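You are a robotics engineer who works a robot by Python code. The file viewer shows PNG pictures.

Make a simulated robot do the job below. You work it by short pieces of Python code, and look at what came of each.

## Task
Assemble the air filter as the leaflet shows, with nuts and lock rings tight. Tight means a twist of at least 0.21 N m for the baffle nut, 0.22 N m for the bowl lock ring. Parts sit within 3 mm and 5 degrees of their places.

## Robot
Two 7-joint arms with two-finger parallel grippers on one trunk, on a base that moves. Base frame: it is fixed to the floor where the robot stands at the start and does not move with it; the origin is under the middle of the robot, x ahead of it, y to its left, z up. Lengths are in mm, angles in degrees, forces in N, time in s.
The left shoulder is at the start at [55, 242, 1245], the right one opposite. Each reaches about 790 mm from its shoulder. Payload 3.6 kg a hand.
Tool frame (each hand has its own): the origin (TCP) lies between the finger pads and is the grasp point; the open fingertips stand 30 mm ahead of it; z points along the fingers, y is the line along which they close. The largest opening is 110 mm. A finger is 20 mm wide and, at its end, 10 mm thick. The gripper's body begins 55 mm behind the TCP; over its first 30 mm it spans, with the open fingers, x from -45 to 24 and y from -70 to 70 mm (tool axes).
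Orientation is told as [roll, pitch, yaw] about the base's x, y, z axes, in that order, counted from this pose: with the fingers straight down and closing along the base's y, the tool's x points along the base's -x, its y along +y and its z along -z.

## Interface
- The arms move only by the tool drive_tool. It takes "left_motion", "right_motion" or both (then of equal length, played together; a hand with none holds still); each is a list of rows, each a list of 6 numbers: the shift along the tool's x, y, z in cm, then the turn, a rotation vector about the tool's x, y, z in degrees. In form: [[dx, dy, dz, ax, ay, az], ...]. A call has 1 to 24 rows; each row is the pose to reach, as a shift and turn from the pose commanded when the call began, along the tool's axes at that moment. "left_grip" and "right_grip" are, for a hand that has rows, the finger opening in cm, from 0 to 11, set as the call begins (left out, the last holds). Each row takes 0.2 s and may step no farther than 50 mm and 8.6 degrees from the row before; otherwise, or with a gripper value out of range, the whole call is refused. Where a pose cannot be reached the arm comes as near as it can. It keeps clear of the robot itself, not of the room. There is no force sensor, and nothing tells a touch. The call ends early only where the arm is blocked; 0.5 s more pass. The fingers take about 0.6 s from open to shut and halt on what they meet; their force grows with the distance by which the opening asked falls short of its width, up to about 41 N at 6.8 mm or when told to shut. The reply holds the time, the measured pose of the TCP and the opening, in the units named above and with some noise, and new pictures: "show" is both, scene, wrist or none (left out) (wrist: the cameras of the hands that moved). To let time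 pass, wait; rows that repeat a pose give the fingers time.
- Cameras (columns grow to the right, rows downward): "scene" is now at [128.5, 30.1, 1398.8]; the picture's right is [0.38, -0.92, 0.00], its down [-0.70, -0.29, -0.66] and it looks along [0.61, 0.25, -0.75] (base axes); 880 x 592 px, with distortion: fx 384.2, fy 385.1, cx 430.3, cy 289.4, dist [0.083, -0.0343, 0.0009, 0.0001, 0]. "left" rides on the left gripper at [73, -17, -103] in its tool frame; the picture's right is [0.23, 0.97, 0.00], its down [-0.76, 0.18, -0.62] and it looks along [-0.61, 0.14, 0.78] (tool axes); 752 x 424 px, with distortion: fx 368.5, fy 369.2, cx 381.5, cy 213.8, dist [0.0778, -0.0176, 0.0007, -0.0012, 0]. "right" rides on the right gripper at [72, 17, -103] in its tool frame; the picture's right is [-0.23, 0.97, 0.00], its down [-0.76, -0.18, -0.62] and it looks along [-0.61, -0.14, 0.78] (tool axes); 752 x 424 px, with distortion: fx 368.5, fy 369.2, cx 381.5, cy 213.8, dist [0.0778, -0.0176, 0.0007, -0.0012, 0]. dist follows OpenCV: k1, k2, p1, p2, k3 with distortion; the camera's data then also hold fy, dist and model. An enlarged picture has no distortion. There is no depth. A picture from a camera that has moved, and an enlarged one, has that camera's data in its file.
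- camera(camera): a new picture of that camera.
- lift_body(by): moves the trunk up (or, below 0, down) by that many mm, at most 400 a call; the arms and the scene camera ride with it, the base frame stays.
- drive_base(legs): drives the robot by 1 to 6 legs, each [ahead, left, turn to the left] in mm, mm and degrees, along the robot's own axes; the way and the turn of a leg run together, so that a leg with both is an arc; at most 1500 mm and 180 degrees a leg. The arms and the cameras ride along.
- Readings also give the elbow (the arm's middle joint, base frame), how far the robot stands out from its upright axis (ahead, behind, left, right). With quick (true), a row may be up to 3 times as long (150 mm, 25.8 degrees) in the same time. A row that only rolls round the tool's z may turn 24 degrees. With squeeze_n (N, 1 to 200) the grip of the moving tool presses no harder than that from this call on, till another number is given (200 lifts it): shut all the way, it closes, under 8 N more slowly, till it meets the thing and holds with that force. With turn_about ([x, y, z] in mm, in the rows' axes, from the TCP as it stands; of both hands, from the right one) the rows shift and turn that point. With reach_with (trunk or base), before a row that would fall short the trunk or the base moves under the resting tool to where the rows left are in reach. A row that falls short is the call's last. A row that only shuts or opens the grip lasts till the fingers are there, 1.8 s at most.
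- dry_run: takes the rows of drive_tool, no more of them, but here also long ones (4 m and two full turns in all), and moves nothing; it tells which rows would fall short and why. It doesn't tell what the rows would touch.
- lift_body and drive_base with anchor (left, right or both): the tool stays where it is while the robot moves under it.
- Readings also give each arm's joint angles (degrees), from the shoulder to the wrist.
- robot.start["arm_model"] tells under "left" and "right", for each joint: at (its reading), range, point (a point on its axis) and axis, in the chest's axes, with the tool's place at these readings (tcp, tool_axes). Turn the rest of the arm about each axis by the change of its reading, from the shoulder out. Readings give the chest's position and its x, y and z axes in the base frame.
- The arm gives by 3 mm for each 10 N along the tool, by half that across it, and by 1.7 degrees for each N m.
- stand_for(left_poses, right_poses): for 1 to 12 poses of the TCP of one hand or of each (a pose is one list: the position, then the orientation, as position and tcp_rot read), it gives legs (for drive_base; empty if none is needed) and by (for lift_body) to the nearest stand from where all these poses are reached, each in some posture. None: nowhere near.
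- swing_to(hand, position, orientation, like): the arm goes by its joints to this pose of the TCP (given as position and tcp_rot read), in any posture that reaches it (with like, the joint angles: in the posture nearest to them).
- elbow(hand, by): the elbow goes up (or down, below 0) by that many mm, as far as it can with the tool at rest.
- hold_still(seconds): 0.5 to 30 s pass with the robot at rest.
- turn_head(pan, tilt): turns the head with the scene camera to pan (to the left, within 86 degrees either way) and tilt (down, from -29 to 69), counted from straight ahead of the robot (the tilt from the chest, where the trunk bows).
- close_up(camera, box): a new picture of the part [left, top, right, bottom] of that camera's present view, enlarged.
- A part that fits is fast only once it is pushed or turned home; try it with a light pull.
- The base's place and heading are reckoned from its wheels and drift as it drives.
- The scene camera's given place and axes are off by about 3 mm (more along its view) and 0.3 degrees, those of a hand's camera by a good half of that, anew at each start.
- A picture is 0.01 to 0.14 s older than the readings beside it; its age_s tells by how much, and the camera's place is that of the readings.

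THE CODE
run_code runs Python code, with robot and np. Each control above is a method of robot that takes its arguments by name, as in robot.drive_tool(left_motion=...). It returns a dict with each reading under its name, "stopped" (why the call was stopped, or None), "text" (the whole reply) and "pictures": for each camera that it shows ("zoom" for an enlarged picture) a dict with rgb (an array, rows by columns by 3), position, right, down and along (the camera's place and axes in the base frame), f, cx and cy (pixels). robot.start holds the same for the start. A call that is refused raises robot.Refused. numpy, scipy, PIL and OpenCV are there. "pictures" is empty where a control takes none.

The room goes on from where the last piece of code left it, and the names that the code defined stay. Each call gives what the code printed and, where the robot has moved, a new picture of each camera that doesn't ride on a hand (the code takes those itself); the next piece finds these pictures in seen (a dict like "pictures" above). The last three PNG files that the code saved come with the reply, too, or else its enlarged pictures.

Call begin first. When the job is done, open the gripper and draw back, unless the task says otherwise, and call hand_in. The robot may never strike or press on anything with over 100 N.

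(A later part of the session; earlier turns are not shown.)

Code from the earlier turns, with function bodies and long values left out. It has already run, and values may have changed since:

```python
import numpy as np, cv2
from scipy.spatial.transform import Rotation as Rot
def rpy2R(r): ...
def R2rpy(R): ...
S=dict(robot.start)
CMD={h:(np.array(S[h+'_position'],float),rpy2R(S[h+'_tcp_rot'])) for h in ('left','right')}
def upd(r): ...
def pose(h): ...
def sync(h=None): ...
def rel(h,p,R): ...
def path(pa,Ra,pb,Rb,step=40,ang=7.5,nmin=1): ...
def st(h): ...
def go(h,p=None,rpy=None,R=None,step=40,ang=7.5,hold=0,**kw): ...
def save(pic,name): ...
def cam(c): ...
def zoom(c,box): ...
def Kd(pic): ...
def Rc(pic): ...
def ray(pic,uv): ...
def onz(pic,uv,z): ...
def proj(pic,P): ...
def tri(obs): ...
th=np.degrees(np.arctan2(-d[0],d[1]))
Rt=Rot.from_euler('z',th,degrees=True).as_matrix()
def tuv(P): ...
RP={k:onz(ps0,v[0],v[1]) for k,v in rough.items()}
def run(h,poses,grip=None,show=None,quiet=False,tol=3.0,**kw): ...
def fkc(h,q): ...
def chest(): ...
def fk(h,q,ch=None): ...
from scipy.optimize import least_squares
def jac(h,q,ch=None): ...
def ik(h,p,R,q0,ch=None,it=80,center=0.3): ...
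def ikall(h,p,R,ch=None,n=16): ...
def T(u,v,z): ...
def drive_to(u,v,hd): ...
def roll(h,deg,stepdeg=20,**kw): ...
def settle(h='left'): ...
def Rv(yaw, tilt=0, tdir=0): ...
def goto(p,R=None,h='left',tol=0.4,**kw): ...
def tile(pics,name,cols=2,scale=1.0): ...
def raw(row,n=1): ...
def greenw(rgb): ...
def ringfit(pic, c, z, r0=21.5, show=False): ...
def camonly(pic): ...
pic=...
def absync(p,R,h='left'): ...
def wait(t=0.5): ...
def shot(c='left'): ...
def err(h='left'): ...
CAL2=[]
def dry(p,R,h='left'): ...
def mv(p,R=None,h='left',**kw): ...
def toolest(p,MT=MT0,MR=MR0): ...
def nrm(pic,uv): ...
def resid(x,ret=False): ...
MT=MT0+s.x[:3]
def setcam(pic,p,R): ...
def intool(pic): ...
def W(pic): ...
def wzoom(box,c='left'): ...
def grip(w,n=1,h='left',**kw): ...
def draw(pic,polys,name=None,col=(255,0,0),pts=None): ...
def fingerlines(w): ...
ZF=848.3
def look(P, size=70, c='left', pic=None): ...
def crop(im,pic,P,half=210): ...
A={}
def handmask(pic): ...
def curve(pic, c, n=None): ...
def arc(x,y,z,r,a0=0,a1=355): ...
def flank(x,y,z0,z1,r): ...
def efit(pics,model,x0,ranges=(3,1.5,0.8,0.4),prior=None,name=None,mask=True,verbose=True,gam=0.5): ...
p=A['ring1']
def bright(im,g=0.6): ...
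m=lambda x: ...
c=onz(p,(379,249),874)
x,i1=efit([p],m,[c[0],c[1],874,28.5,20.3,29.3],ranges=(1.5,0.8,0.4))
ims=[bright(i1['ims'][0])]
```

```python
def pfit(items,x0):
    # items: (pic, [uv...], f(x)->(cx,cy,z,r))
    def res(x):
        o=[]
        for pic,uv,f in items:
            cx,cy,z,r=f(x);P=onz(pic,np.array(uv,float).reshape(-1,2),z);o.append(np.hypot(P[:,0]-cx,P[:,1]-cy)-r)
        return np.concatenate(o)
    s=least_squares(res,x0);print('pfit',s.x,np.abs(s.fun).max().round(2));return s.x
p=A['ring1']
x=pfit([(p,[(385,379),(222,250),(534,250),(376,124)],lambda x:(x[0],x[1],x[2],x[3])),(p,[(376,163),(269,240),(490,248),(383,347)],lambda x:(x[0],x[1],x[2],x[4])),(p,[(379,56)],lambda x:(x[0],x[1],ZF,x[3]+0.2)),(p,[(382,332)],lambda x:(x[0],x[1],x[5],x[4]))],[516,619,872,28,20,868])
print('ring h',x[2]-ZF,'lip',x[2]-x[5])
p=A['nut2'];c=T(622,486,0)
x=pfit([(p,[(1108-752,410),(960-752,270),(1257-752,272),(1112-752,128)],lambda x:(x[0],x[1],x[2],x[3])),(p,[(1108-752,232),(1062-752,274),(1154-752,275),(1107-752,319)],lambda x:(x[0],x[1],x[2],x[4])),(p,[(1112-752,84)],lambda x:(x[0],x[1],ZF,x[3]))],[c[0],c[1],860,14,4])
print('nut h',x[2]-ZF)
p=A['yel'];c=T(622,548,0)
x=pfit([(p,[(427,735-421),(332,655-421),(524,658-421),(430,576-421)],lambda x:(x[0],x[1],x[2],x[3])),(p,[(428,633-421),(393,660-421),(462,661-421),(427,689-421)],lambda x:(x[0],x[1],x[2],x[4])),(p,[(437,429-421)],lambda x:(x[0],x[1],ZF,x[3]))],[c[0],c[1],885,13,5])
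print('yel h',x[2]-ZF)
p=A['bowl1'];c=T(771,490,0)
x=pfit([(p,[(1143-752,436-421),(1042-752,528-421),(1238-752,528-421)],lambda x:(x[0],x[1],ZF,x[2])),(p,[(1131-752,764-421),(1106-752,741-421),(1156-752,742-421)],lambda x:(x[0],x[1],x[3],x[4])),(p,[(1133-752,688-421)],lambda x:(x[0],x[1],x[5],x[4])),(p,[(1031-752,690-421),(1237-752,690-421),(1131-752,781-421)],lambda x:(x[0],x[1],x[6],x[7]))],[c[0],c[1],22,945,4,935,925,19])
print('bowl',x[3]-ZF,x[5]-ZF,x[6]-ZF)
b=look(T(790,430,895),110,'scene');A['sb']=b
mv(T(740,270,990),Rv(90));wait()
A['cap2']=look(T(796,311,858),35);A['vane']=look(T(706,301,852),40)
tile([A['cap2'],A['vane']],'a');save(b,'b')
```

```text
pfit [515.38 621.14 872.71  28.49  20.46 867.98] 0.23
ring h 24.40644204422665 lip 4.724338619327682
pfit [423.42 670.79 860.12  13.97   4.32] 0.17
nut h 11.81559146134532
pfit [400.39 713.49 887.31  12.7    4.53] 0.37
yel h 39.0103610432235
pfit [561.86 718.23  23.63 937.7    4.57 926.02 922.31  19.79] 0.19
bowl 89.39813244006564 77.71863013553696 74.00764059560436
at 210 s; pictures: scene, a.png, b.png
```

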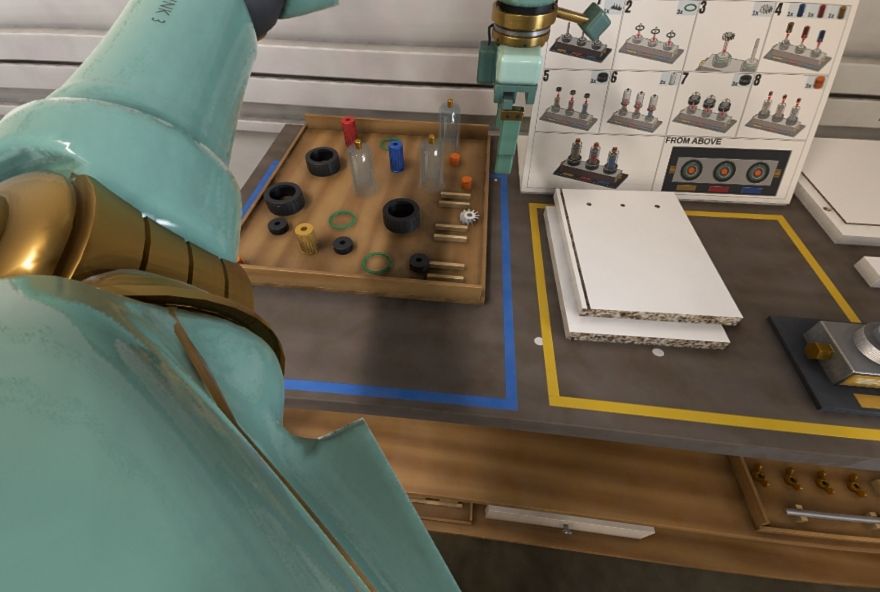

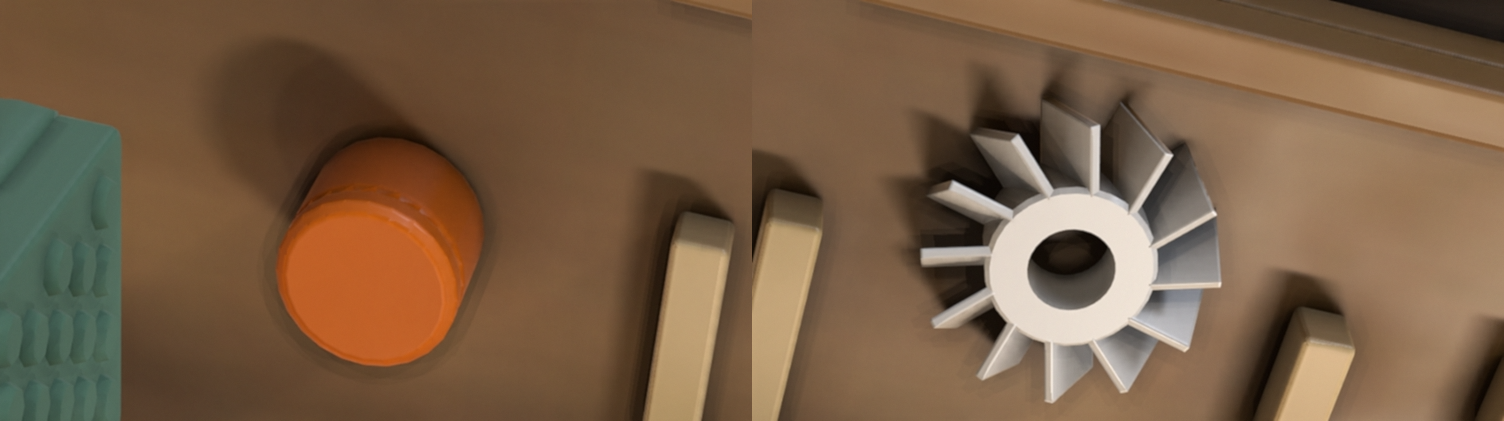

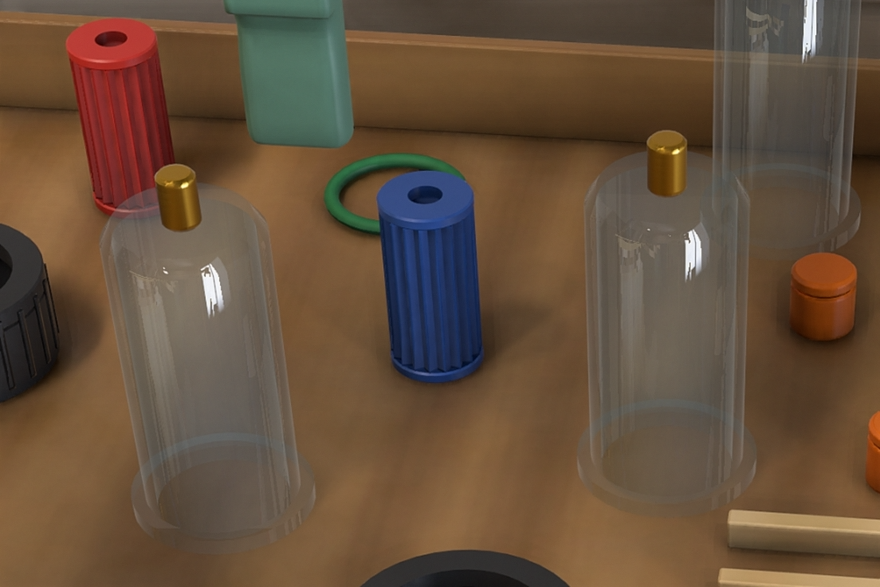

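```python
b=A['sb'];c=T(771,490,0)
for nm,c,pts in(('bowl1',T(771,490,0),dict(bot=[(228,556)],fl=[(132,492),(316,492)],top=(175,176),nb=[(181,231)],nw=[(157,200),(198,200)],body=[(103,250),(272,250)])),('bowl2',T(795,378,0),dict(bot=[(668,518)],fl=[(577,461),(757,461)],top=(666,141),nb=[(667,196)],nw=[(647,165),(687,165)],body=[(583,215),(750,215)]))):
    x=pfit([(b,pts['bot'],lambda x:(x[0],x[1],ZF,x[2])),(b,pts['fl'],lambda x:(x[0],x[1],ZF+3,x[2])),(b,[pts['top']],lambda x:(x[0],x[1],x[3],0)),(b,pts['nb'],lambda x:(x[0],x[1],x[4],4.5))],[c[0],c[1],23,945,932])
    print(nm,x[3]-ZF,x[4]-ZF)
print(tri([(b,(175,176)),(A['bowl1'],(1130-752,744-421))]))
for nm,c,bot,sd,top in(('blue',T(841,445,0),(438,384),[(391,356),(484,356)],(425,195)),('red',T(924,556,0),None,[(67,41),(158,41)],(111,38)),('cap3',T(867,335,0),(822,339),[(790,318),(855,318)],(824,272))):
    if bot is None: continue
    x=pfit([(b,[bot]+sd,lambda x:(x[0],x[1],ZF,x[2])),(b,[top],lambda x:(x[0],x[1],x[3],0))],[c[0],c[1],12,890]);print(nm,x[3]-ZF)
p=A['vane'];c=T(706,301,0)
x=pfit([(p,[(1072-752,229),(1028-752,269),(1115-752,270),(1071-752,310)],lambda x:(x[0],x[1],x[2],x[3])),(p,[(1072-752,273)],lambda x:(x[0],x[1],ZF,x[3])),(p,[(921-752,256),(1221-752,285),(1052-752,402),(1094-752,124)],lambda x:(x[0],x[1],x[2],x[4]))],[c[0],c[1],856,4.5,15]);print('vane',x[2]-ZF)
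mv(T(660,300,1000),Rv(90));wait()
z=look(T(660,300,1050),130,'scene');save(draw(z,[[W(shot())['tp']+W(shot())['tR']@np.array(q) for q in[(24,-70,-55),(24,70,-55),(-45,70,-55),(-45,-70,-55),(24,-70,-55)]]]),'a')
```

```text
pfit [557.97 714.23  23.73 938.23 926.9 ] 0.16
bowl1 89.92594146756312 78.60230769323084
pfit [620.95 617.54  23.75 938.04 926.59] 0.27
bowl2 89.74346099253717 78.28614391778615
(array([561.82, 718.27, 935.97]), [[-3.9, -2.7], [1.4, -5.5]])
pfit [638.72 695.37  12.82 896.42] 0.04
blue 48.12451903040483
pfit [700.32 606.44   9.19 863.27] 0.24
cap3 14.966173922839062
pfit [567.61 526.6  856.38   4.54  15.72] 0.14
vane 8.084765579853865
at 211 s; pictures: scene, a.png
```

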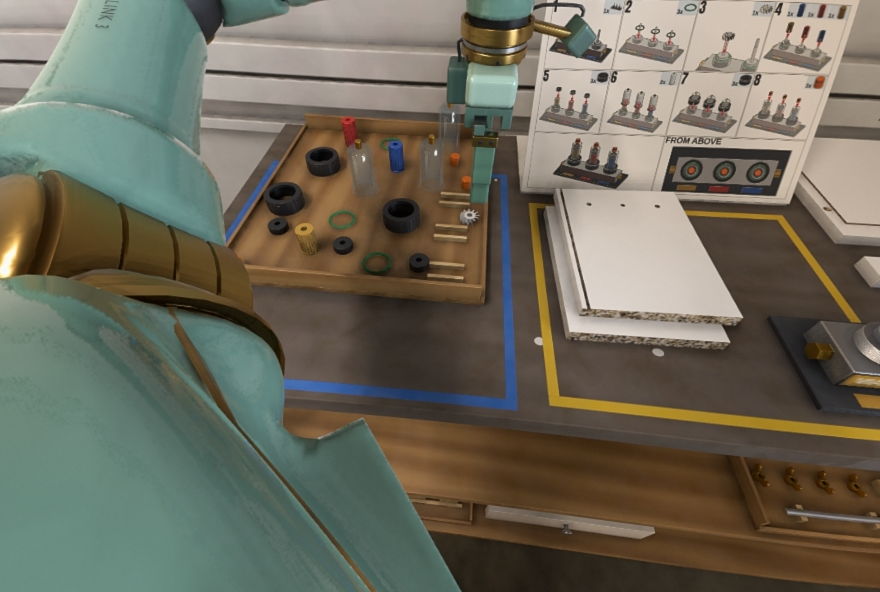

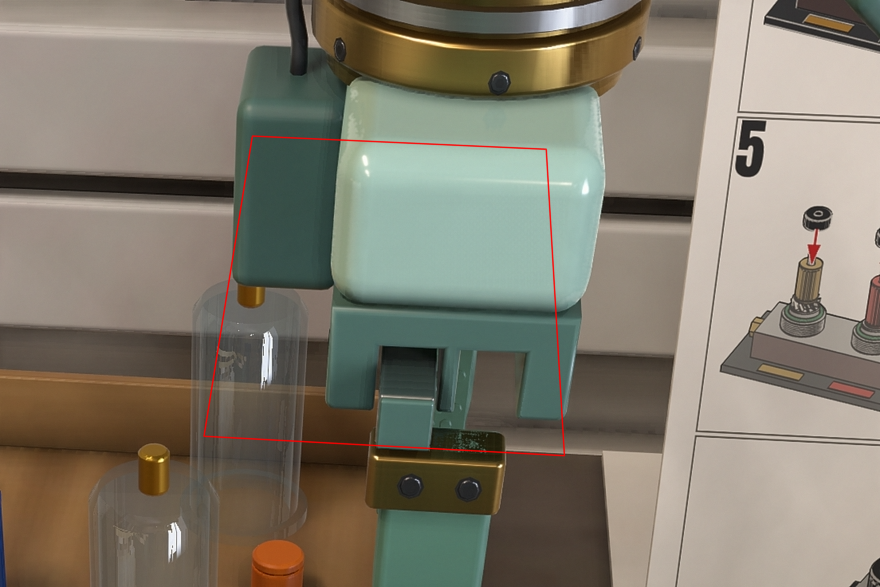

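```python
def drive_to(u,v,hd=-50,verbose=False):
    x,y,a=S['robot x, y, heading'];P=T(u,v,0)
    d=Rot.from_euler('z',-a,degrees=True).apply([P[0]-x,P[1]-y,0])
    legs=[[float(d[0]),float(d[1]),0.]]
    if abs(th+hd-a)>2: legs.append([0,0,float(th+hd-a)])
    r=upd(robot.drive_base(legs=legs))
    if r['stopped'] or verbose: print(r['text'])
    sync();x,y,a=S['robot x, y, heading'];print('base',tuv([x,y,0]),round(a-th,1),S['stands out'])
    if r['stopped']: raise RuntimeError('base stopped')
    return r
mv(T(620,300,1050),Rv(90))
drive_to(63,30)
r=upd(robot.turn_head(pan=25,tilt=35));wait()
st('left');print(tuv(pose('left')[0]))
```

```text
base [60.77 34.89  0.  ] -48.7 [532.0, 324.0, 596.0, 573.0]
left [ 602.8  152.7 1049.6] [ -0.1  -0.1 109.9] w 109.7 q [ -35.9  110.1   67.7  112.4 -115.   124.7  -42.8] t 217.5
[ 619.16  -57.68 1049.6 ]
at 218 s; pictures: scene
```

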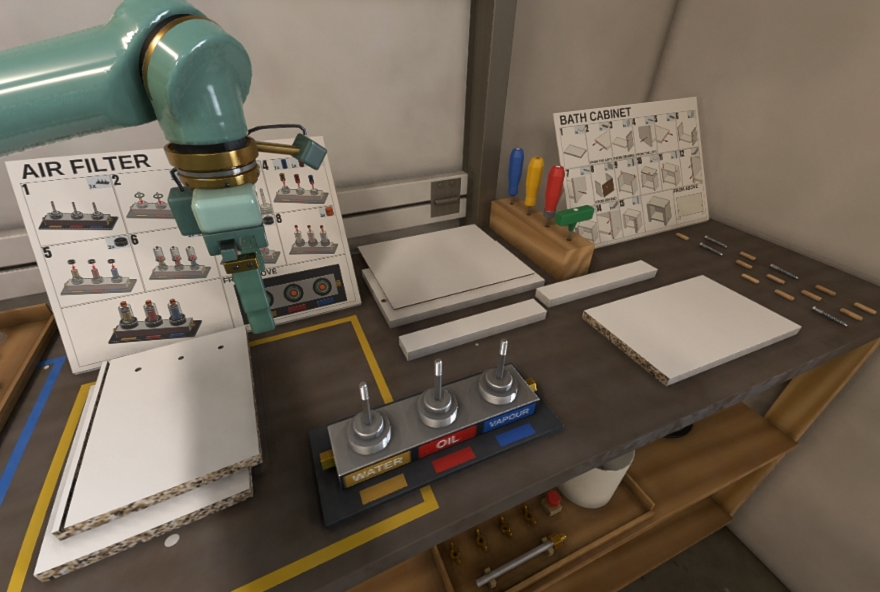

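```python
roll('right',-120);wait();pb=cam('right');zb=zoom('right',[130,0,330,112])
roll('right',120)
sc=shot('scene')
ST=[onz(sc,uv,970) for uv in((362,385),(438,362),(504,342))];print([tuv(s) for s in ST])
zs=look(ST[0]-[0,0,40],90,'scene')
absync(T(520,-100,1070),Rv(90))
mv(T(492,-200,1040),Rv(90));wait()
H1=look(ST[0]-[0,0,40],80);
save(zb,'a');save(zs,'b');save(H1,'c')
```

```text
[array([ 489.91, -131.74,  970.  ]), array([ 487.39, -215.87,  970.  ]), array([ 485.56, -299.06,  970.  ])]
at 224 s; pictures: scene, a.png, b.png, c.png
```

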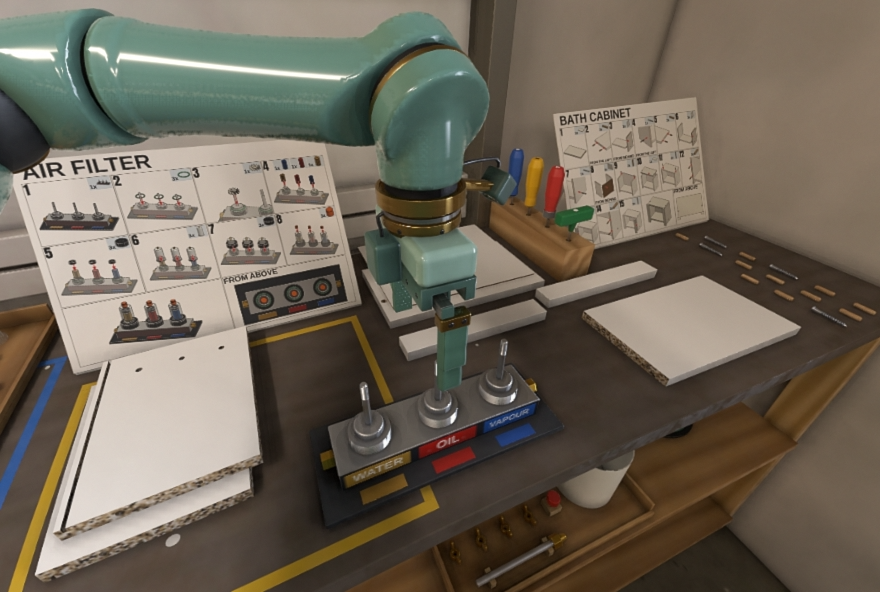

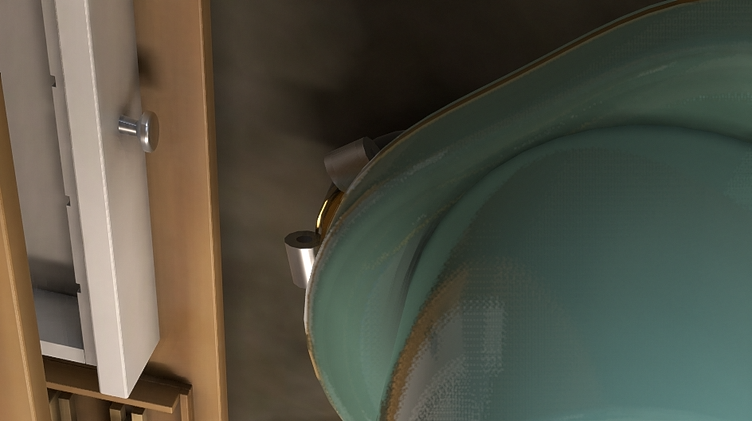

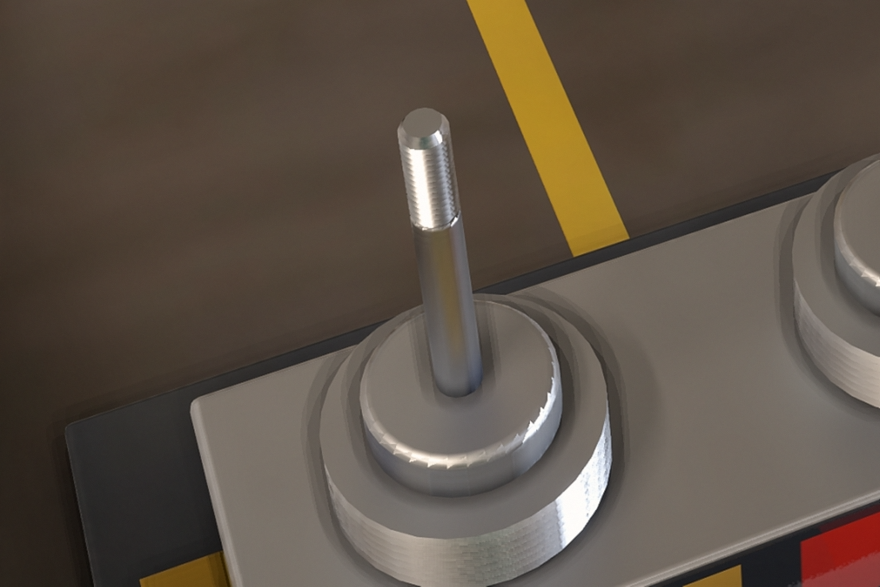

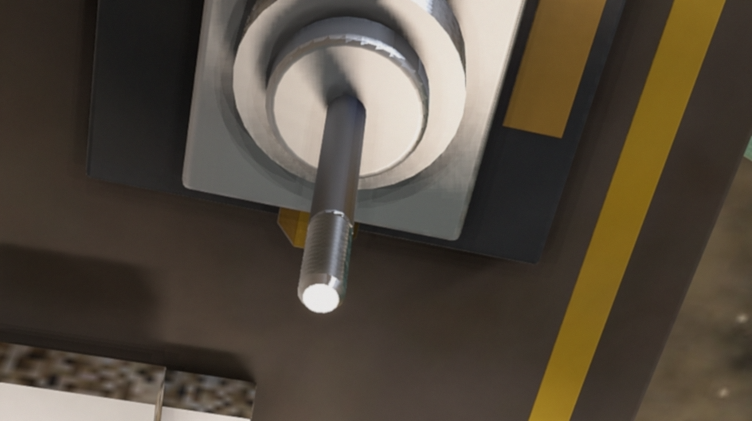

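```python
HV=[]
s1=tuv(ST[0])
for yaw,off in((90,40),(135,20),(180,30),(225,30),(270,30)):
    d=np.array([np.cos(np.radians(yaw)),np.sin(np.radians(yaw))]);c=s1[:2]-off*d
    if mv(T(c[0],c[1],1020),Rv(yaw)):
        wait();HV.append(look(ST[0]-[0,0,45],80));print(err(),np.array(S['left_joint angles']))
tile(HV,'a')
```

```text
[-2.63 -0.18 -3.7   0.07 -0.19 -0.14] [ -46.5  133.9   74.4  119.2 -101.3  104.1   -4.3]
[ 1.19 -0.58  0.9  -0.18  0.09 -0.24] [ -46.7  128.    75.5  121.2 -103.9  107.8   36. ]
[-0.33 -0.01 -0.4  -0.13  0.38  0.16] [ -48.5  124.1   77.9  121.6 -106.9  111.8   76.9]
[-1.55 -0.46  0.9  -0.09  0.04  0.16] [ -47.2  120.7   78.4  126.5 -106.9  113.   123.1]
[ 0.28  0.05 -0.5   0.16  0.16 -0.04] [ -50.9  120.6   82.5  130.4 -107.4  113.9  171.9]
at 234 s; pictures: scene, a.png
```

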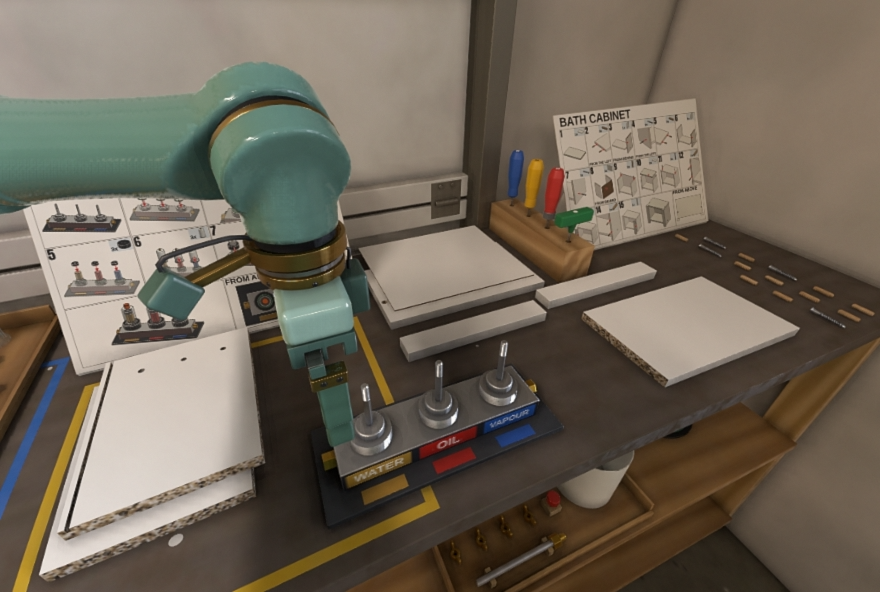

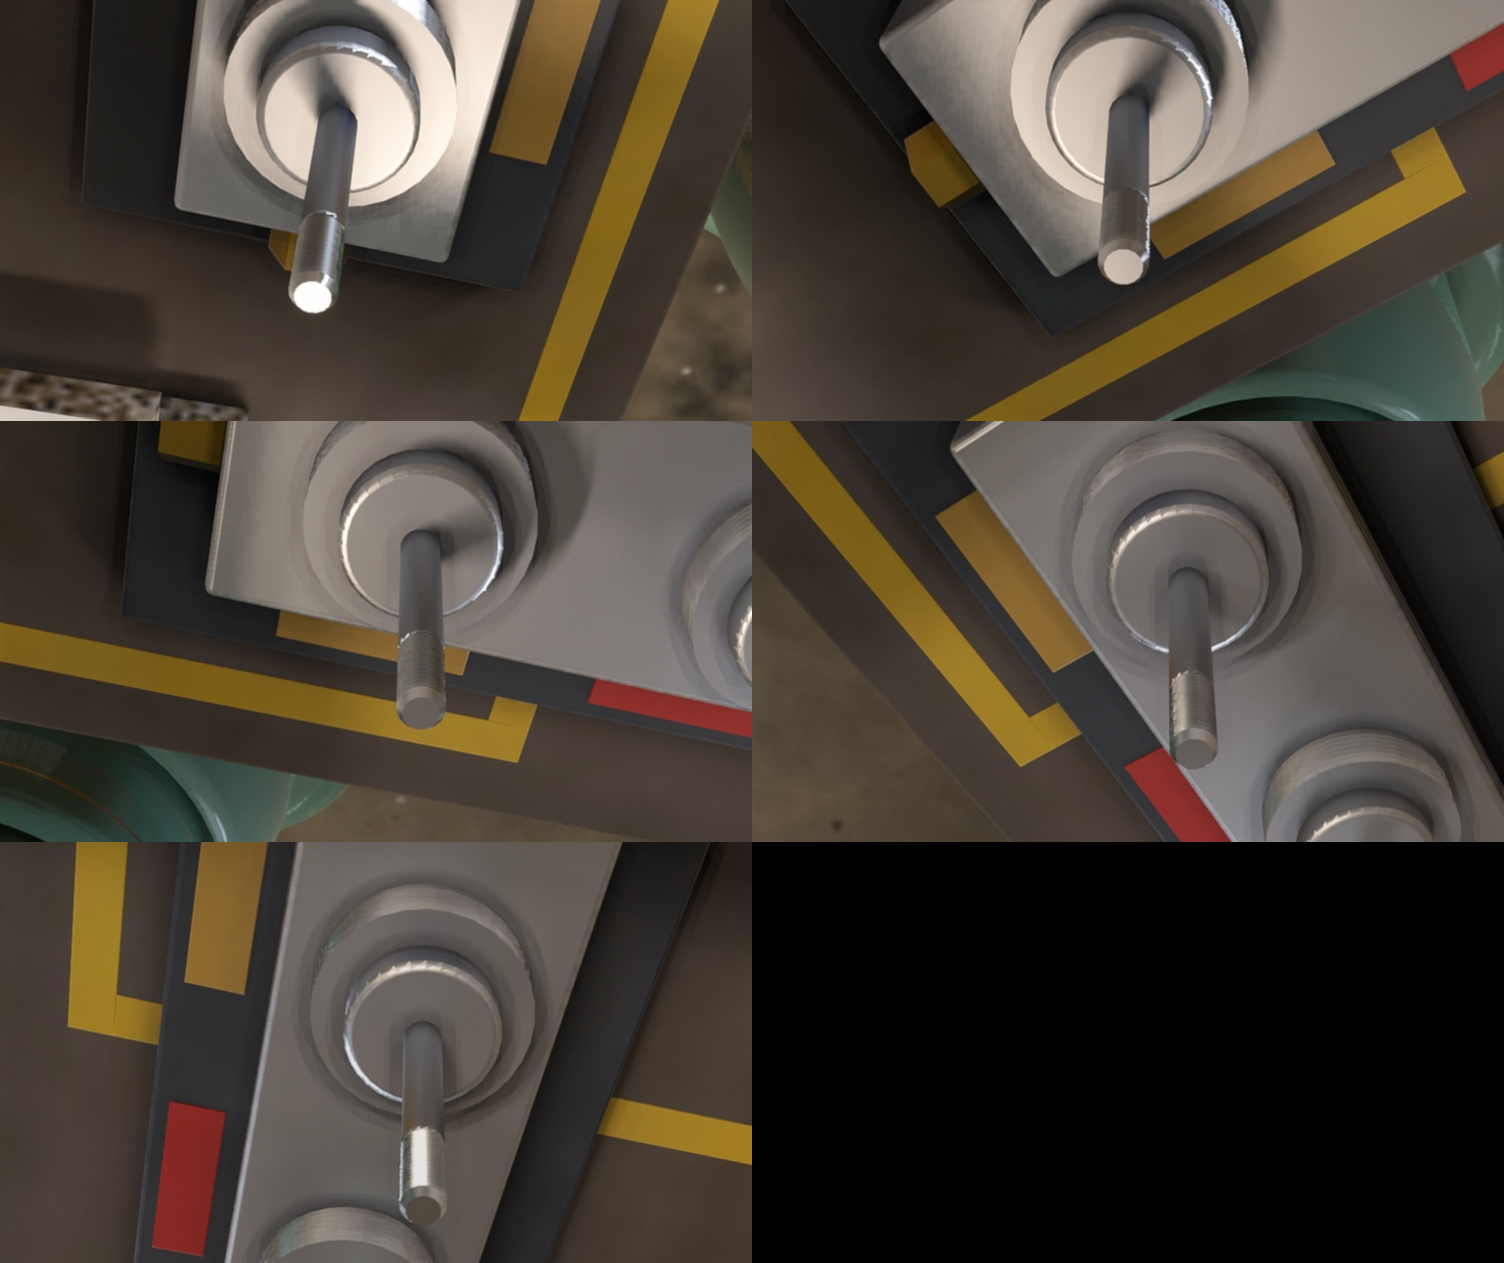

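```python
tips=[(313,296),(1123-752,266),(421,712-421),(1194-752,753-421),(422,1210-842)]
P,e=tri(list(zip(HV,tips)));print(P,tuv(P),e)
def shifted(pic,d):
    q=dict(pic);q['position']=pic['position']+d;return q
# remove per-view lateral pose noise using the tip
HV2=[shifted(p,P-onz(p,t,P[2])) for p,t in zip(HV,tips)];print([ (P-onz(p,t,P[2])).round(1) for p,t in zip(HV,tips)])
X,Y=P[:2]
it=[(HV2[0],[(224,95),(457,98),(380,200),(290,190)],lambda x:(X,Y,x[0],x[1])),(HV2[1],[(1010-752,88),(1249-752,90),(1090-752,197)],lambda x:(X,Y,x[0],x[1])),(HV2[4],[(310,1005-842),(535,1005-842),(422,906-842)],lambda x:(X,Y,x[0],x[1])),
(HV2[0],[(339,27)],lambda x:(X,Y,x[0],x[3])),(HV2[4],[(423,946-842)],lambda x:(X,Y,x[0],x[3])),(HV2[2],[(422,450-421)],lambda x:(X,Y,x[0],x[3])),
(HV2[0],[(257,115),(420,117),(370,186)],lambda x:(X,Y,x[2]-1.2,x[3])),(HV2[1],[(1046-752,106),(1214-752,106)],lambda x:(X,Y,x[2]-1.2,x[3])),(HV2[4],[(343,1031-842),(502,1031-842)],lambda x:(X,Y,x[2]-1.2,x[3])),
(HV2[0],[(337,104)],lambda x:(X,Y,x[2],4)),(HV2[1],[(1130-752,93)],lambda x:(X,Y,x[2],4)),(HV2[2],[(421,529-421)],lambda x:(X,Y,x[2],4)),(HV2[4],[(422,1020-842)],lambda x:(X,Y,x[2],4)),
(HV2[4],[(422,884-842)],lambda x:(X,Y,x[4],x[1])),(HV2[3],[(1187-752,431-421)],lambda x:(X,Y,x[4],x[1])),(HV2[4],[(422,1127-842)],lambda x:(X,Y,x[5],4)),(HV2[0],[(324,212)],lambda x:(X,Y,x[5],4)),(HV2[4],[(399,1203-842),(446,1203-842)],lambda x:(X,Y,P[2]-1.5,x[6])),(HV2[4],[(405,1210-842),(440,1210-842)],lambda x:(X,Y,P[2],x[7]))]
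x=pfit(it,[900,24,908,16.5,888,950,4,2.8]);print('boss top,r,spigot top,r,block top,thread start, stud r, flat r',x,P[2]-x[[0,2,4,5]])
ZT=P[2];ZB,RB,ZS,RS,ZK=x[:5]
def stmodel(X,Y,dz=0): return arc(X,Y,ZT+dz,2.9)+arc(X,Y,ZB+dz,RB)+arc(X,Y,ZS-1.2+dz,RS,80,280)+arc(X,Y,ZB+dz,RS,-80,80)+flank(X,Y,ZS+2+dz,ZT-2+dz,4)+arc(X,Y,ZK+dz,RB,-80,80)
tile([draw(p,[curve(p,c,40)[0] for c in stmodel(X,Y)]) for p in (HV2[0],HV2[1],HV2[3],HV2[4])],'a')
```

```text
[516.85  37.38 966.47] [ 499.59 -137.61  966.47] [[1.8, 2.8], [0.6, -3.7], [-2.1, -1.6], [-0.1, -1.4], [-2.0, 3.2]]
[array([-0.5,  0.3,  0. ]), array([ 0.6, -0.2,  0. ]), array([0.1, 0.4, 0. ]), array([0. , 0.3, 0. ]), array([ 0.1, -0.7,  0. ])]
pfit [895.23  23.87 904.69  16.17 883.27 946.9    3.91   2.89] 0.63
boss top,r,spigot top,r,block top,thread start, stud r, flat r [895.23  23.87 904.69  16.17 883.27 946.9    3.91   2.89] [71.24 61.78 83.2  19.57]
at 234 s; pictures: a.png
```

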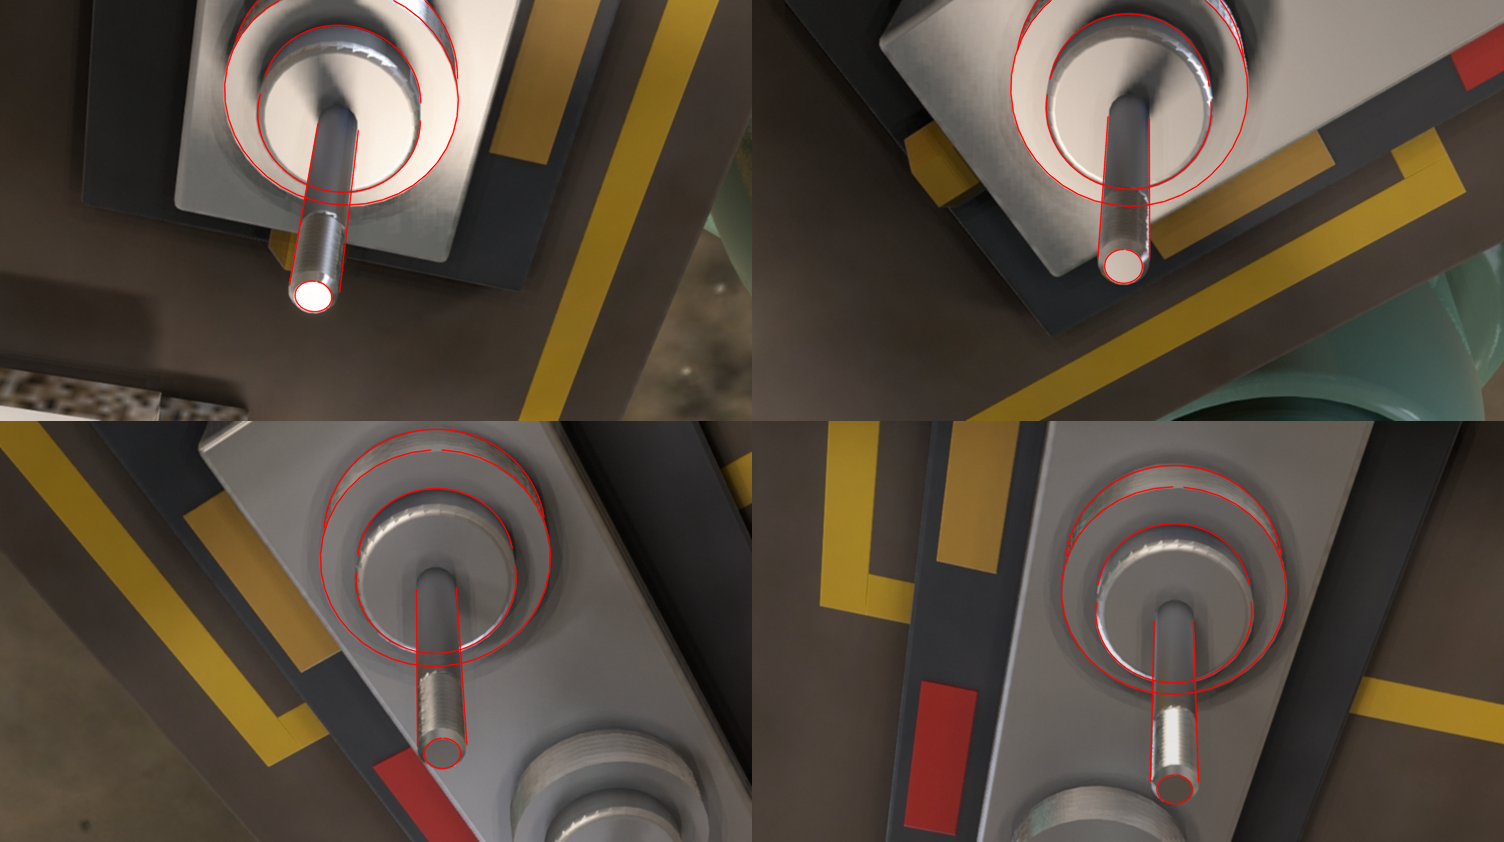

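```python
ST=[np.array([X,Y,ZT])]
def stud_fit(pic,c,ranges=(2.5,1.2,0.6,0.3),name=None,full=True,verbose=False):
    m=lambda x: arc(x[0],x[1],ZT+x[2],2.9,90,270)+flank(x[0],x[1],(ZS+3 if full else 955)+x[2],ZT-2+x[2],3.95)+((arc(x[0],x[1],ZB+x[2],RS,-80,80)+arc(x[0],x[1],ZB+x[2],RB,-150,150)) if full else [])
    x,i=efit([pic],m,[c[0],c[1],0],ranges=ranges,prior=lambda x:[x[2]*0.3],name=name,verbose=verbose)
    return x,i
def off(pic,x,z=None):
    # horizontal offset of a vertical axis (x,y) from the tool axis at height z
    p,R=pic['tp'],pic['tR'];z=p[2]-30 if z is None else z
    a=p+R[:,2]*(z-p[2])/R[2,2];return np.array(x[:2])-a[:2]
def nudge(d,h='left',**kw):
    p,R=CMD[h];go(h,p+np.r_[d,0][:3],quiet=True,**kw)
mv(np.r_[X,Y,1010],Rv(130));wait()
def meas():
    pic=look(ST[0]-[0,0,30],90);x,i=stud_fit(pic,ST[0]);o=off(pic,x);print('off',o,'dz',round(x[2],2),'inl',i['inl'],i['n'],'world',x[:2],'z',round(pic['tp'][2],1),'err',err()[:3],np.array(S['left_joint angles']));return o,i
for k in range(4):
    o,i=meas()
    if np.linalg.norm(o)<0.3:break
    nudge(o);wait()
for k in range(4):
    nudge([0,0,-12],step=4);wait();o,i=meas()
save(i['ims'][0],'a')
for k in range(4):
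    roll('left',-35,12);wait();o,i=meas()
for k in range(2):
    roll('left',80,20);wait();o,i=meas()
```

```text
off [-0.21  0.01] dz 0.86 inl 126 156 world [516.3   37.33] z 1009.2 err [-0.45 -0.88 -1.2 ] [ -44.7  127.3   71.5  124.2 -102.6  103.8   34. ]
off [-0.56  0.92] dz 0.11 inl 123 156 world [516.92  37.25] z 996.8 err [ 0.15 -0.58 -1.  ] [ -46.   127.3   70.7  124.8 -103.5  102.    35.2]
off [-0.09  1.57] dz 0.87 inl 124 156 world [516.55  36.61] z 985.7 err [-0.75 -2.08 -1.  ] [ -47.3  127.4   69.9  125.4 -104.4  100.2   36.6]
off [-0.57  0.5 ] dz 0.02 inl 128 156 world [517.33  37.64] z 973.2 err [ 0.55 -0.68 -1.1 ] [ -46.9  127.5   67.1  125.9 -104.2   97.2   37.9]
off [-0.94  0.37] dz -0.24 inl 126 156 world [516.31  38.28] z 960.1 err [ 0.55  0.32 -2.  ] [ -48.3  127.5   66.   126.3 -105.3   95.4   39.1]
off [0.1  0.72] dz 0.83 inl 123 155 world [517.67  37.03] z 961.9 err [ 0.35 -1.88 -0.1 ] [ -45.6  127.9   64.6  126.6 -103.5   94.7   74.2]
off [-0.52  0.18] dz 1.17 inl 103 156 world [517.51  37.91] z 962.5 err [1.45 0.32 0.4 ] [ -46.5  127.3   66.1  126.7 -104.3   96.   108.7]
off [-0.65  0.67] dz 0.19 inl 109 156 world [516.96  37.64] z 962.2 err [ 0.35  0.22 -0.3 ] [ -49.1  126.9   68.3  126.4 -105.9   97.5  143.4]
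off [-2.19 -0.83] dz -0.19 inl 109 156 world [516.99  37.69] z 962.2 err [2.45 2.12 0.5 ] [ -64.4  124.6   87.3  126.5 -116.7  112.1  172.9]
off [-0.39  0.74] dz 0.3 inl 110 155 world [516.2   38.41] z 961.7 err [ 0.15  0.12 -0.5 ] [ -46.2  128.    64.5  126.5 -104.    94.4   99.5]
off [-0.81 -0.4 ] dz 0.3 inl 117 156 world [516.5   37.75] z 961.9 err [-0.05  0.42  0.1 ] [ -41.8  128.9   60.1  126.6 -100.7   91.4   19.7]
at 255 s; pictures: scene, a.png
```

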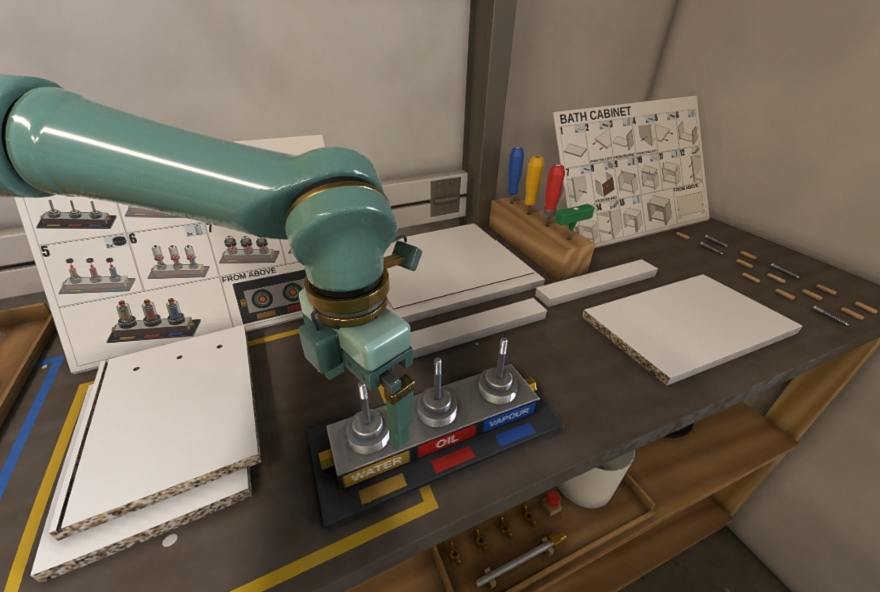

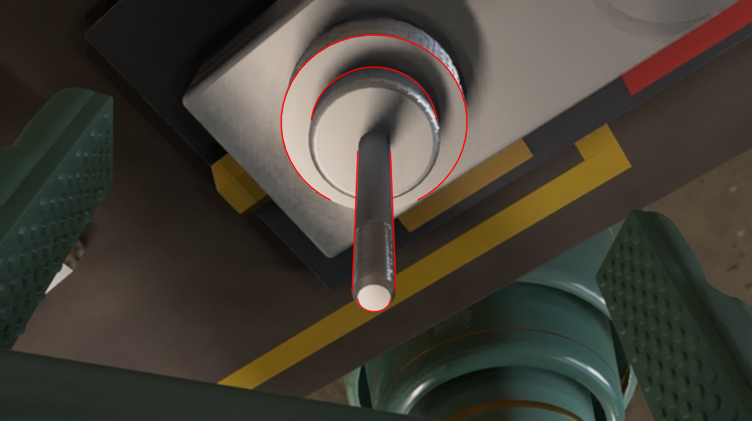

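```python
def greenw(rgb):
    f=rgb.astype(float);return np.minimum(f[...,1]-f[...,0],f[...,1]-f[...,2])/(f.sum(2)/3+10)
def oring(pic,c,z,fixz=False):
    g=np.clip(greenw(pic['rgb']),0.12,0.45).astype(np.float32)
    q=dict(pic);q['rgb']=np.repeat(((g-0.12)/0.33*255)[...,None],3,2).astype(np.uint8)
    m=lambda x: arc(x[0],x[1],x[2],19.06+x[3])+arc(x[0],x[1],x[2],19.06-x[3])
    x,i=efit([q],m,[c[0],c[1],z,2.1],ranges=(1.8,1.5,0.8,0.5),prior=lambda x:[(x[2]-z)*(3 if fixz else 0.05),(x[3]-2.1)*3],verbose=False,gam=1)
    i['ims']=[draw(pic,[curve(pic,c,40)[0] for c in m(x)])]
    return x,i
def blob(pic,c,z,wfun,rad=35):
    # coarse centre of coloured pixels near c, on plane z
    gx=np.arange(-rad,rad+.1,0.5);XX,YY=np.meshgrid(gx,gx);P=np.c_[c[0]+XX.ravel(),c[1]+YY.ravel(),np.full(XX.size,z)]
    uv=proj(pic,P).reshape(*XX.shape,2).astype(np.float32);w=wfun(pic['rgb'])&~handmask(pic)
    v=cv2.remap(w.astype(np.float32),uv[...,0],uv[...,1],cv2.INTER_LINEAR,borderValue=0);return gx,XX,YY,v
def oring_find(pic,c,z,**kw):
    gx,XX,YY,v=blob(pic,c,z,lambda im:greenw(im)>0.3)
    k=(np.abs(np.hypot(XX,YY)-19)<2)[26:-26,26:-26].astype(np.float32)
    s=cv2.filter2D(v,-1,k,borderType=cv2.BORDER_CONSTANT);j=np.unravel_index(s.argmax(),s.shape)
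    return oring(pic,[c[0]+XX[j],c[1]+YY[j]],z,**kw)
def travel(u,v,z,yaw,zs=1050):
    p=CMD['left'][0]
    if p[2]<zs: assert mv(np.r_[p[:2],zs],step=25)
    assert mv(T(u,v,max(zs,z)),Rv(yaw))
    absync(T(u,v,max(zs,z)),Rv(yaw))
    if z<zs: assert mv(T(u,v,z),step=25)
    wait()
assert mv(np.r_[X,Y,1050],step=25)
travel(620,120,1050,190)
travel(597,435,930,200);grip(54);st('left')
pic=look(T(597,435,850),70);x,i=oring_find(pic,T(597,435,0),850.3);print(x,tuv(x[:3]),i['inl'],i['n'],off(pic,x));save(i['ims'][0],'a')
```

```text
DRY: left hand would fall short: row 3, 4, 5, 6, 7, 8 (row 3: joint 1, 6 at its end (1 is at the shoulder); short by 41.0 mm and 1.0 degrees; another posture of the arm reaches the last pose; with reach_with the robot looks for a place from which the rows are in reach)
Traceback (most recent call last):
  File "code39", line 30, in <module>
    travel(597,435,930,200);grip(54);st('left')
    ~~~~~~^^^^^^^^^^^^^^^^^
  File "code39", line 24, in travel
    assert mv(T(u,v,max(zs,z)),Rv(yaw))
           ~~^^^^^^^^^^^^^^^^^^^^^^^^^^
AssertionError
at 260 s; pictures: scene
```

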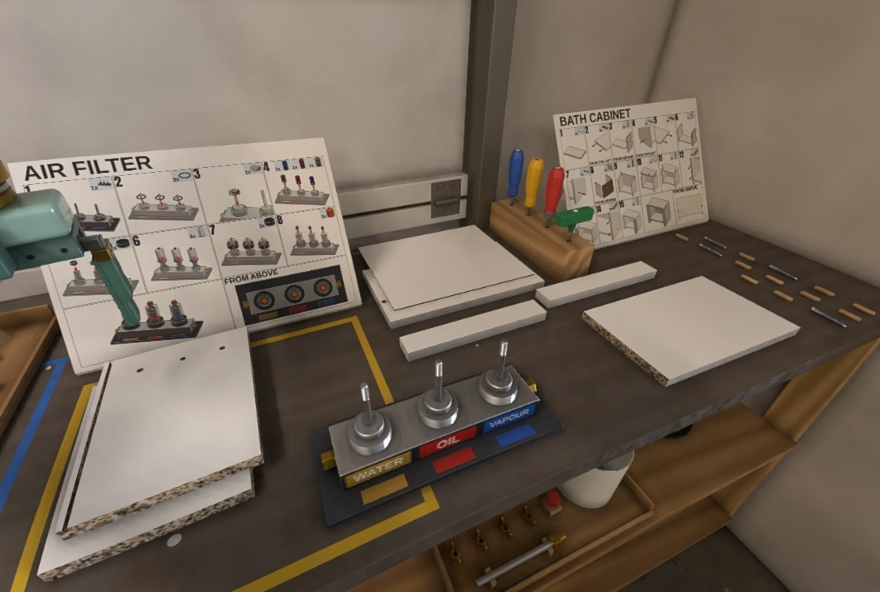

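```python
st('left');print(S['left_elbow'],S['chest position'])
def chest_at(z,base=None):
    x,y,a=base or S['robot x, y, heading']
    zz=[1056,1105,1117,1156,1248,1258];cx=np.interp(z,zz,[101,83,78,61,33.4,31]);pt=np.interp(z,zz,[16.7,13.3,12.6,10.06,5.7,5.2])
    Rz=Rot.from_euler('z',a,degrees=True).as_matrix()
    return Rz@[cx,0,0]+[x,y,z],Rz@Rot.from_euler('y',pt,degrees=True).as_matrix()
for z in (1105,1180):
  for nm,p in (('s1hi',T(500,-138,1050)),('s3hi',T(497,-305,1050)),('s3lo',T(497,-305,925)),('mid',T(620,120,1050)),('or1hi',T(597,435,1030)),('or1',T(597,435,879))):
    print(z,nm,[(o[0].round().astype(int).tolist(),round(o[1])) for o in ikall('left',p,Rv(190),chest_at(z),n=14) if o[0][5]>0][:3])
```

```text
left [ 544.6  319.6 1050. ] [  -0.1   -0.1 -150.5] w 109.7 q [ -57.2   78.2  101.6  122.4 -150.6  164.7    7.8] t 260.1
[373.6, 504.3, 1099.3] [115.3, 14.3, 1108.9]
1105 s1hi [([130, 53, -94, 121, -108, 119, 87], 23), ([-26, 132, 58, 121, -88, 98, 90], 15)]
1105 s3hi [([128, 23, -101, 85, -104, 112, 82], 42)]
1105 s3lo [([115, 25, -104, 91, -109, 97, 93], 43)]
1105 mid [([58, 120, -33, 123, -100, 111, 36], 21), ([120, -12, 75, 123, 26, 118, -95], 11), ([-65, 78, 109, 123, -145, 160, 12], 1)]
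1105 or1hi [([130, 46, 66, 96, 35, 112, -124], 40), ([-32, 140, -112, 96, 30, 93, -108], 7), ([79, 147, -74, 96, -106, 110, -25], 0)]
1105 or1 [([102, 49, 96, 100, 60, 103, -123], 44), ([-22, 130, -94, 100, 41, 56, -94], 17), ([84, 142, -98, 100, -101, 80, -10], 5)]
1180 s1hi [([117, 52, -99, 120, -112, 108, 91], 24), ([-38, 136, 50, 120, -91, 83, 95], 11)]
1180 s3hi [([107, 23, -91, 81, -121, 114, 80], 43), ([116, 21, -104, 81, -105, 102, 84], 43)]
1180 s3lo [([103, 21, -108, 81, -110, 89, 92], 39)]
1180 mid [([76, 105, -58, 123, -118, 115, 41], 21), ([-47, 77, 74, 123, -140, 140, 27], 19), ([27, 128, -33, 123, -84, 75, 48], 19)]
1180 or1hi [([113, 44, 82, 101, 47, 105, -119], 43), ([-28, 141, -98, 101, 33, 68, -91], 6), ([78, 142, -84, 101, -104, 96, -12], 5)]
1180 or1 [([78, 43, 110, 98, 73, 105, -118], 37), ([-20, 122, -84, 98, 38, 38, -80], 25), ([84, 134, -110, 98, -102, 68, 0], 13)]
at 260 s; pictures: none, as the robot has not moved
```

```python
def trunk(z,anchor=None):
    by=z-S['chest position'][2]
    if abs(by)>8:
        r=upd(robot.lift_body(by=float(by),**({'anchor':anchor} if anchor else {})))
        if r['stopped'] or 'short' in r['text'] or 'reach' in r['text']: print(r['text'])
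    sync()
trunk(1180);st('left')
p=T(560,-150,1100);q,e,m,el=ik('left',p,Rv(170),[117,52,-99,120,-112,108,60]);print(q,e,m,el)
r=upd(robot.swing_to(hand='left',position=p.tolist(),orientation=R2rpy(Rv(170)).tolist(),like=q.tolist()));print(r['stopped']);CMD['left']=(p,Rv(170));st('left');print(S['left_elbow'])
drive_to(60,600)
print(tuv(pose('left')[0]))
```

```text
left [ 545.8  320.  1119.4] [  -0.1    0.2 -150.4] w 109.7 q [ -50.6   82.1   88.9  119.4 -150.6  161.5   11.2] t 261.5
[ 123.5    51.26 -101.96  105.44 -110.94  114.15   54.25] 4.0187407336636445e-13 38.560801897255715 [ 512.28  326.75 1265.26]
None
left [ 578.6   46.8 1098.2] [   0.3    0.  -170.7] w 109.7 q [ 122.9   51.7 -100.3  105.6 -111.9  115.4   53.6] t 266.9
[512.8, 329.7, 1258.9]
base [ 45.86 616.67   0.  ] -48.0 [539.0, 304.0, 538.0, 567.0]
[ 550.55  434.93 1099.  ]
at 271 s; pictures: scene
```

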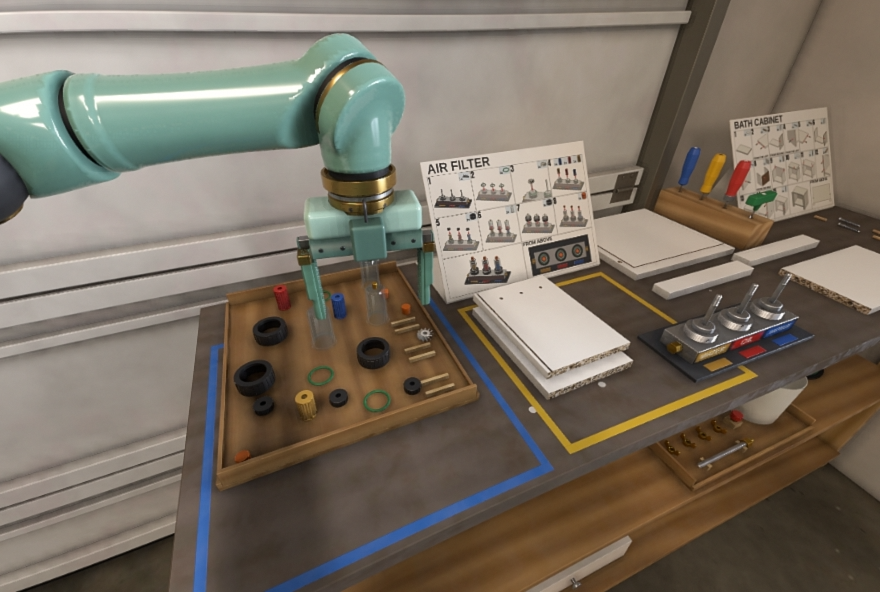

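```python
OFF=np.zeros(3)
def T(u,v,z): return Rt@np.array([u,v,z],float)+OFF
def tuv(P): return (np.array(P)-OFF)@Rt
PARTS={k:tuv(v)[:2] for k,v in RP.items()}
PARTS.update(or1=tuv([417.9,610.2,0])[:2],or2=tuv([476.7,709,0])[:2],ring1=tuv([515.4,621.1,0])[:2],nut2=tuv([423.4,670.8,0])[:2],yel=tuv([400.4,713.5,0])[:2],bowl1=tuv([561.9,718.2,0])[:2],vane=tuv([567.6,526.6,0])[:2])
u,v=PARTS['or1'];travel(u,v,930,200);grip(54);st('left')
pic=look(T(u,v,850),80);x,i=oring_find(pic,T(u,v,0),850.3);print(x,tuv(x[:3]),i['inl'],i['n'],off(pic,x));save(i['ims'][0],'a')
```

```text
left [415.3 608.3 930.1] [  -0.1   -0.1 -140.6] w 53.9 q [  98.6   53.4  -99.9  100.2 -120.9   95.9   86. ] t 275.9
[417.62 609.74 850.79   2.15] [597.48 434.98 850.79] 141 142 [1.93 1.78]
at 276 s; pictures: scene, a.png
```

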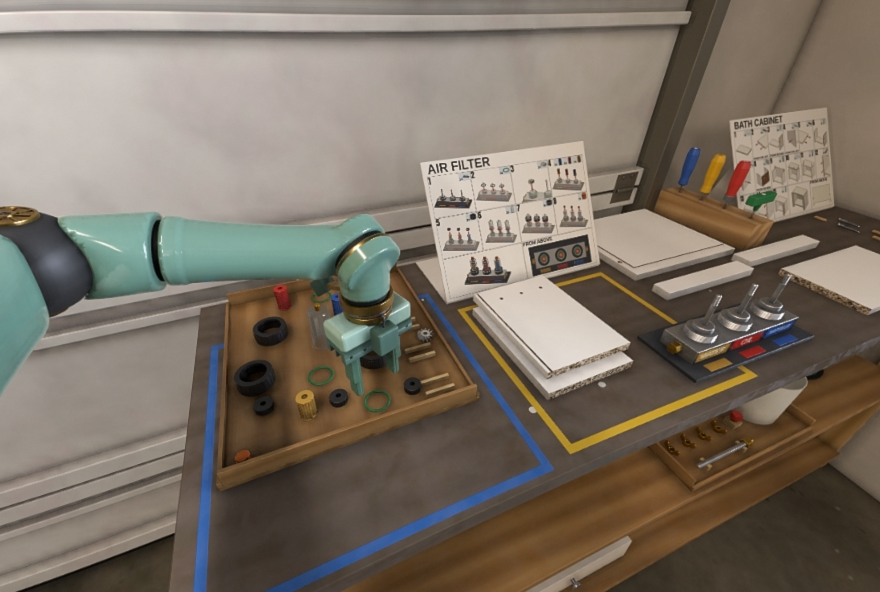

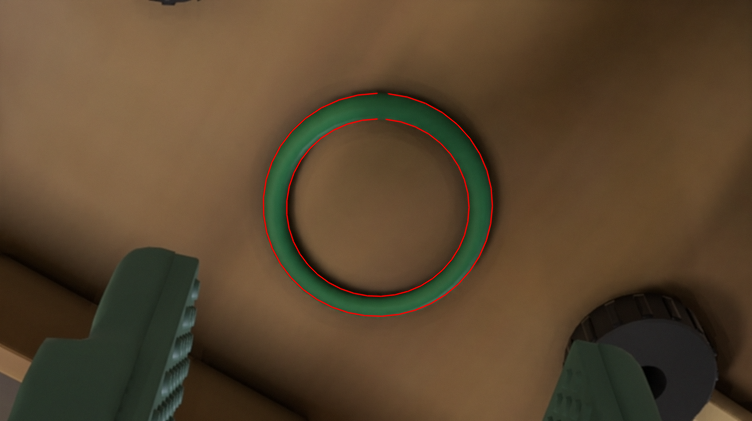

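```python
def tl(pic,P): return pic['tR'].T@(np.array(P[:3])-pic['tp'])
def or_meas(c,z):
    pic=look(np.r_[c[:2],z],62);x,i=oring_find(pic,c,z);t=tl(pic,x);o=off(pic,x,x[2]);print('oring tool',t,'world',x[:3],'inl',i['inl'],i['n'],'tcpz',round(pic['tp'][2],1),'err',err()[:3]);return x,t,o,i
nudge(np.r_[off(pic,x),0]);nudge([0,0,-42],step=10);wait()
x,t,o,i=or_meas(x,850.5)
nudge(np.r_[o,-(t[2]-31)],step=3);wait()
x,t,o,i=or_meas(x,850.5);save(i['ims'][0],'a')
```

```text
oring tool [-3.23 -0.06 37.74] world [417.35 609.84 849.87] inl 113 142 tcpz 887.6 err [-0.13  0.42  0.3 ]
oring tool [-0.7   0.18 30.83] world [417.07 609.34 850.76] inl 118 142 tcpz 881.6 err [-0.4   0.03 -0.06]
at 280 s; pictures: scene, a.png
```

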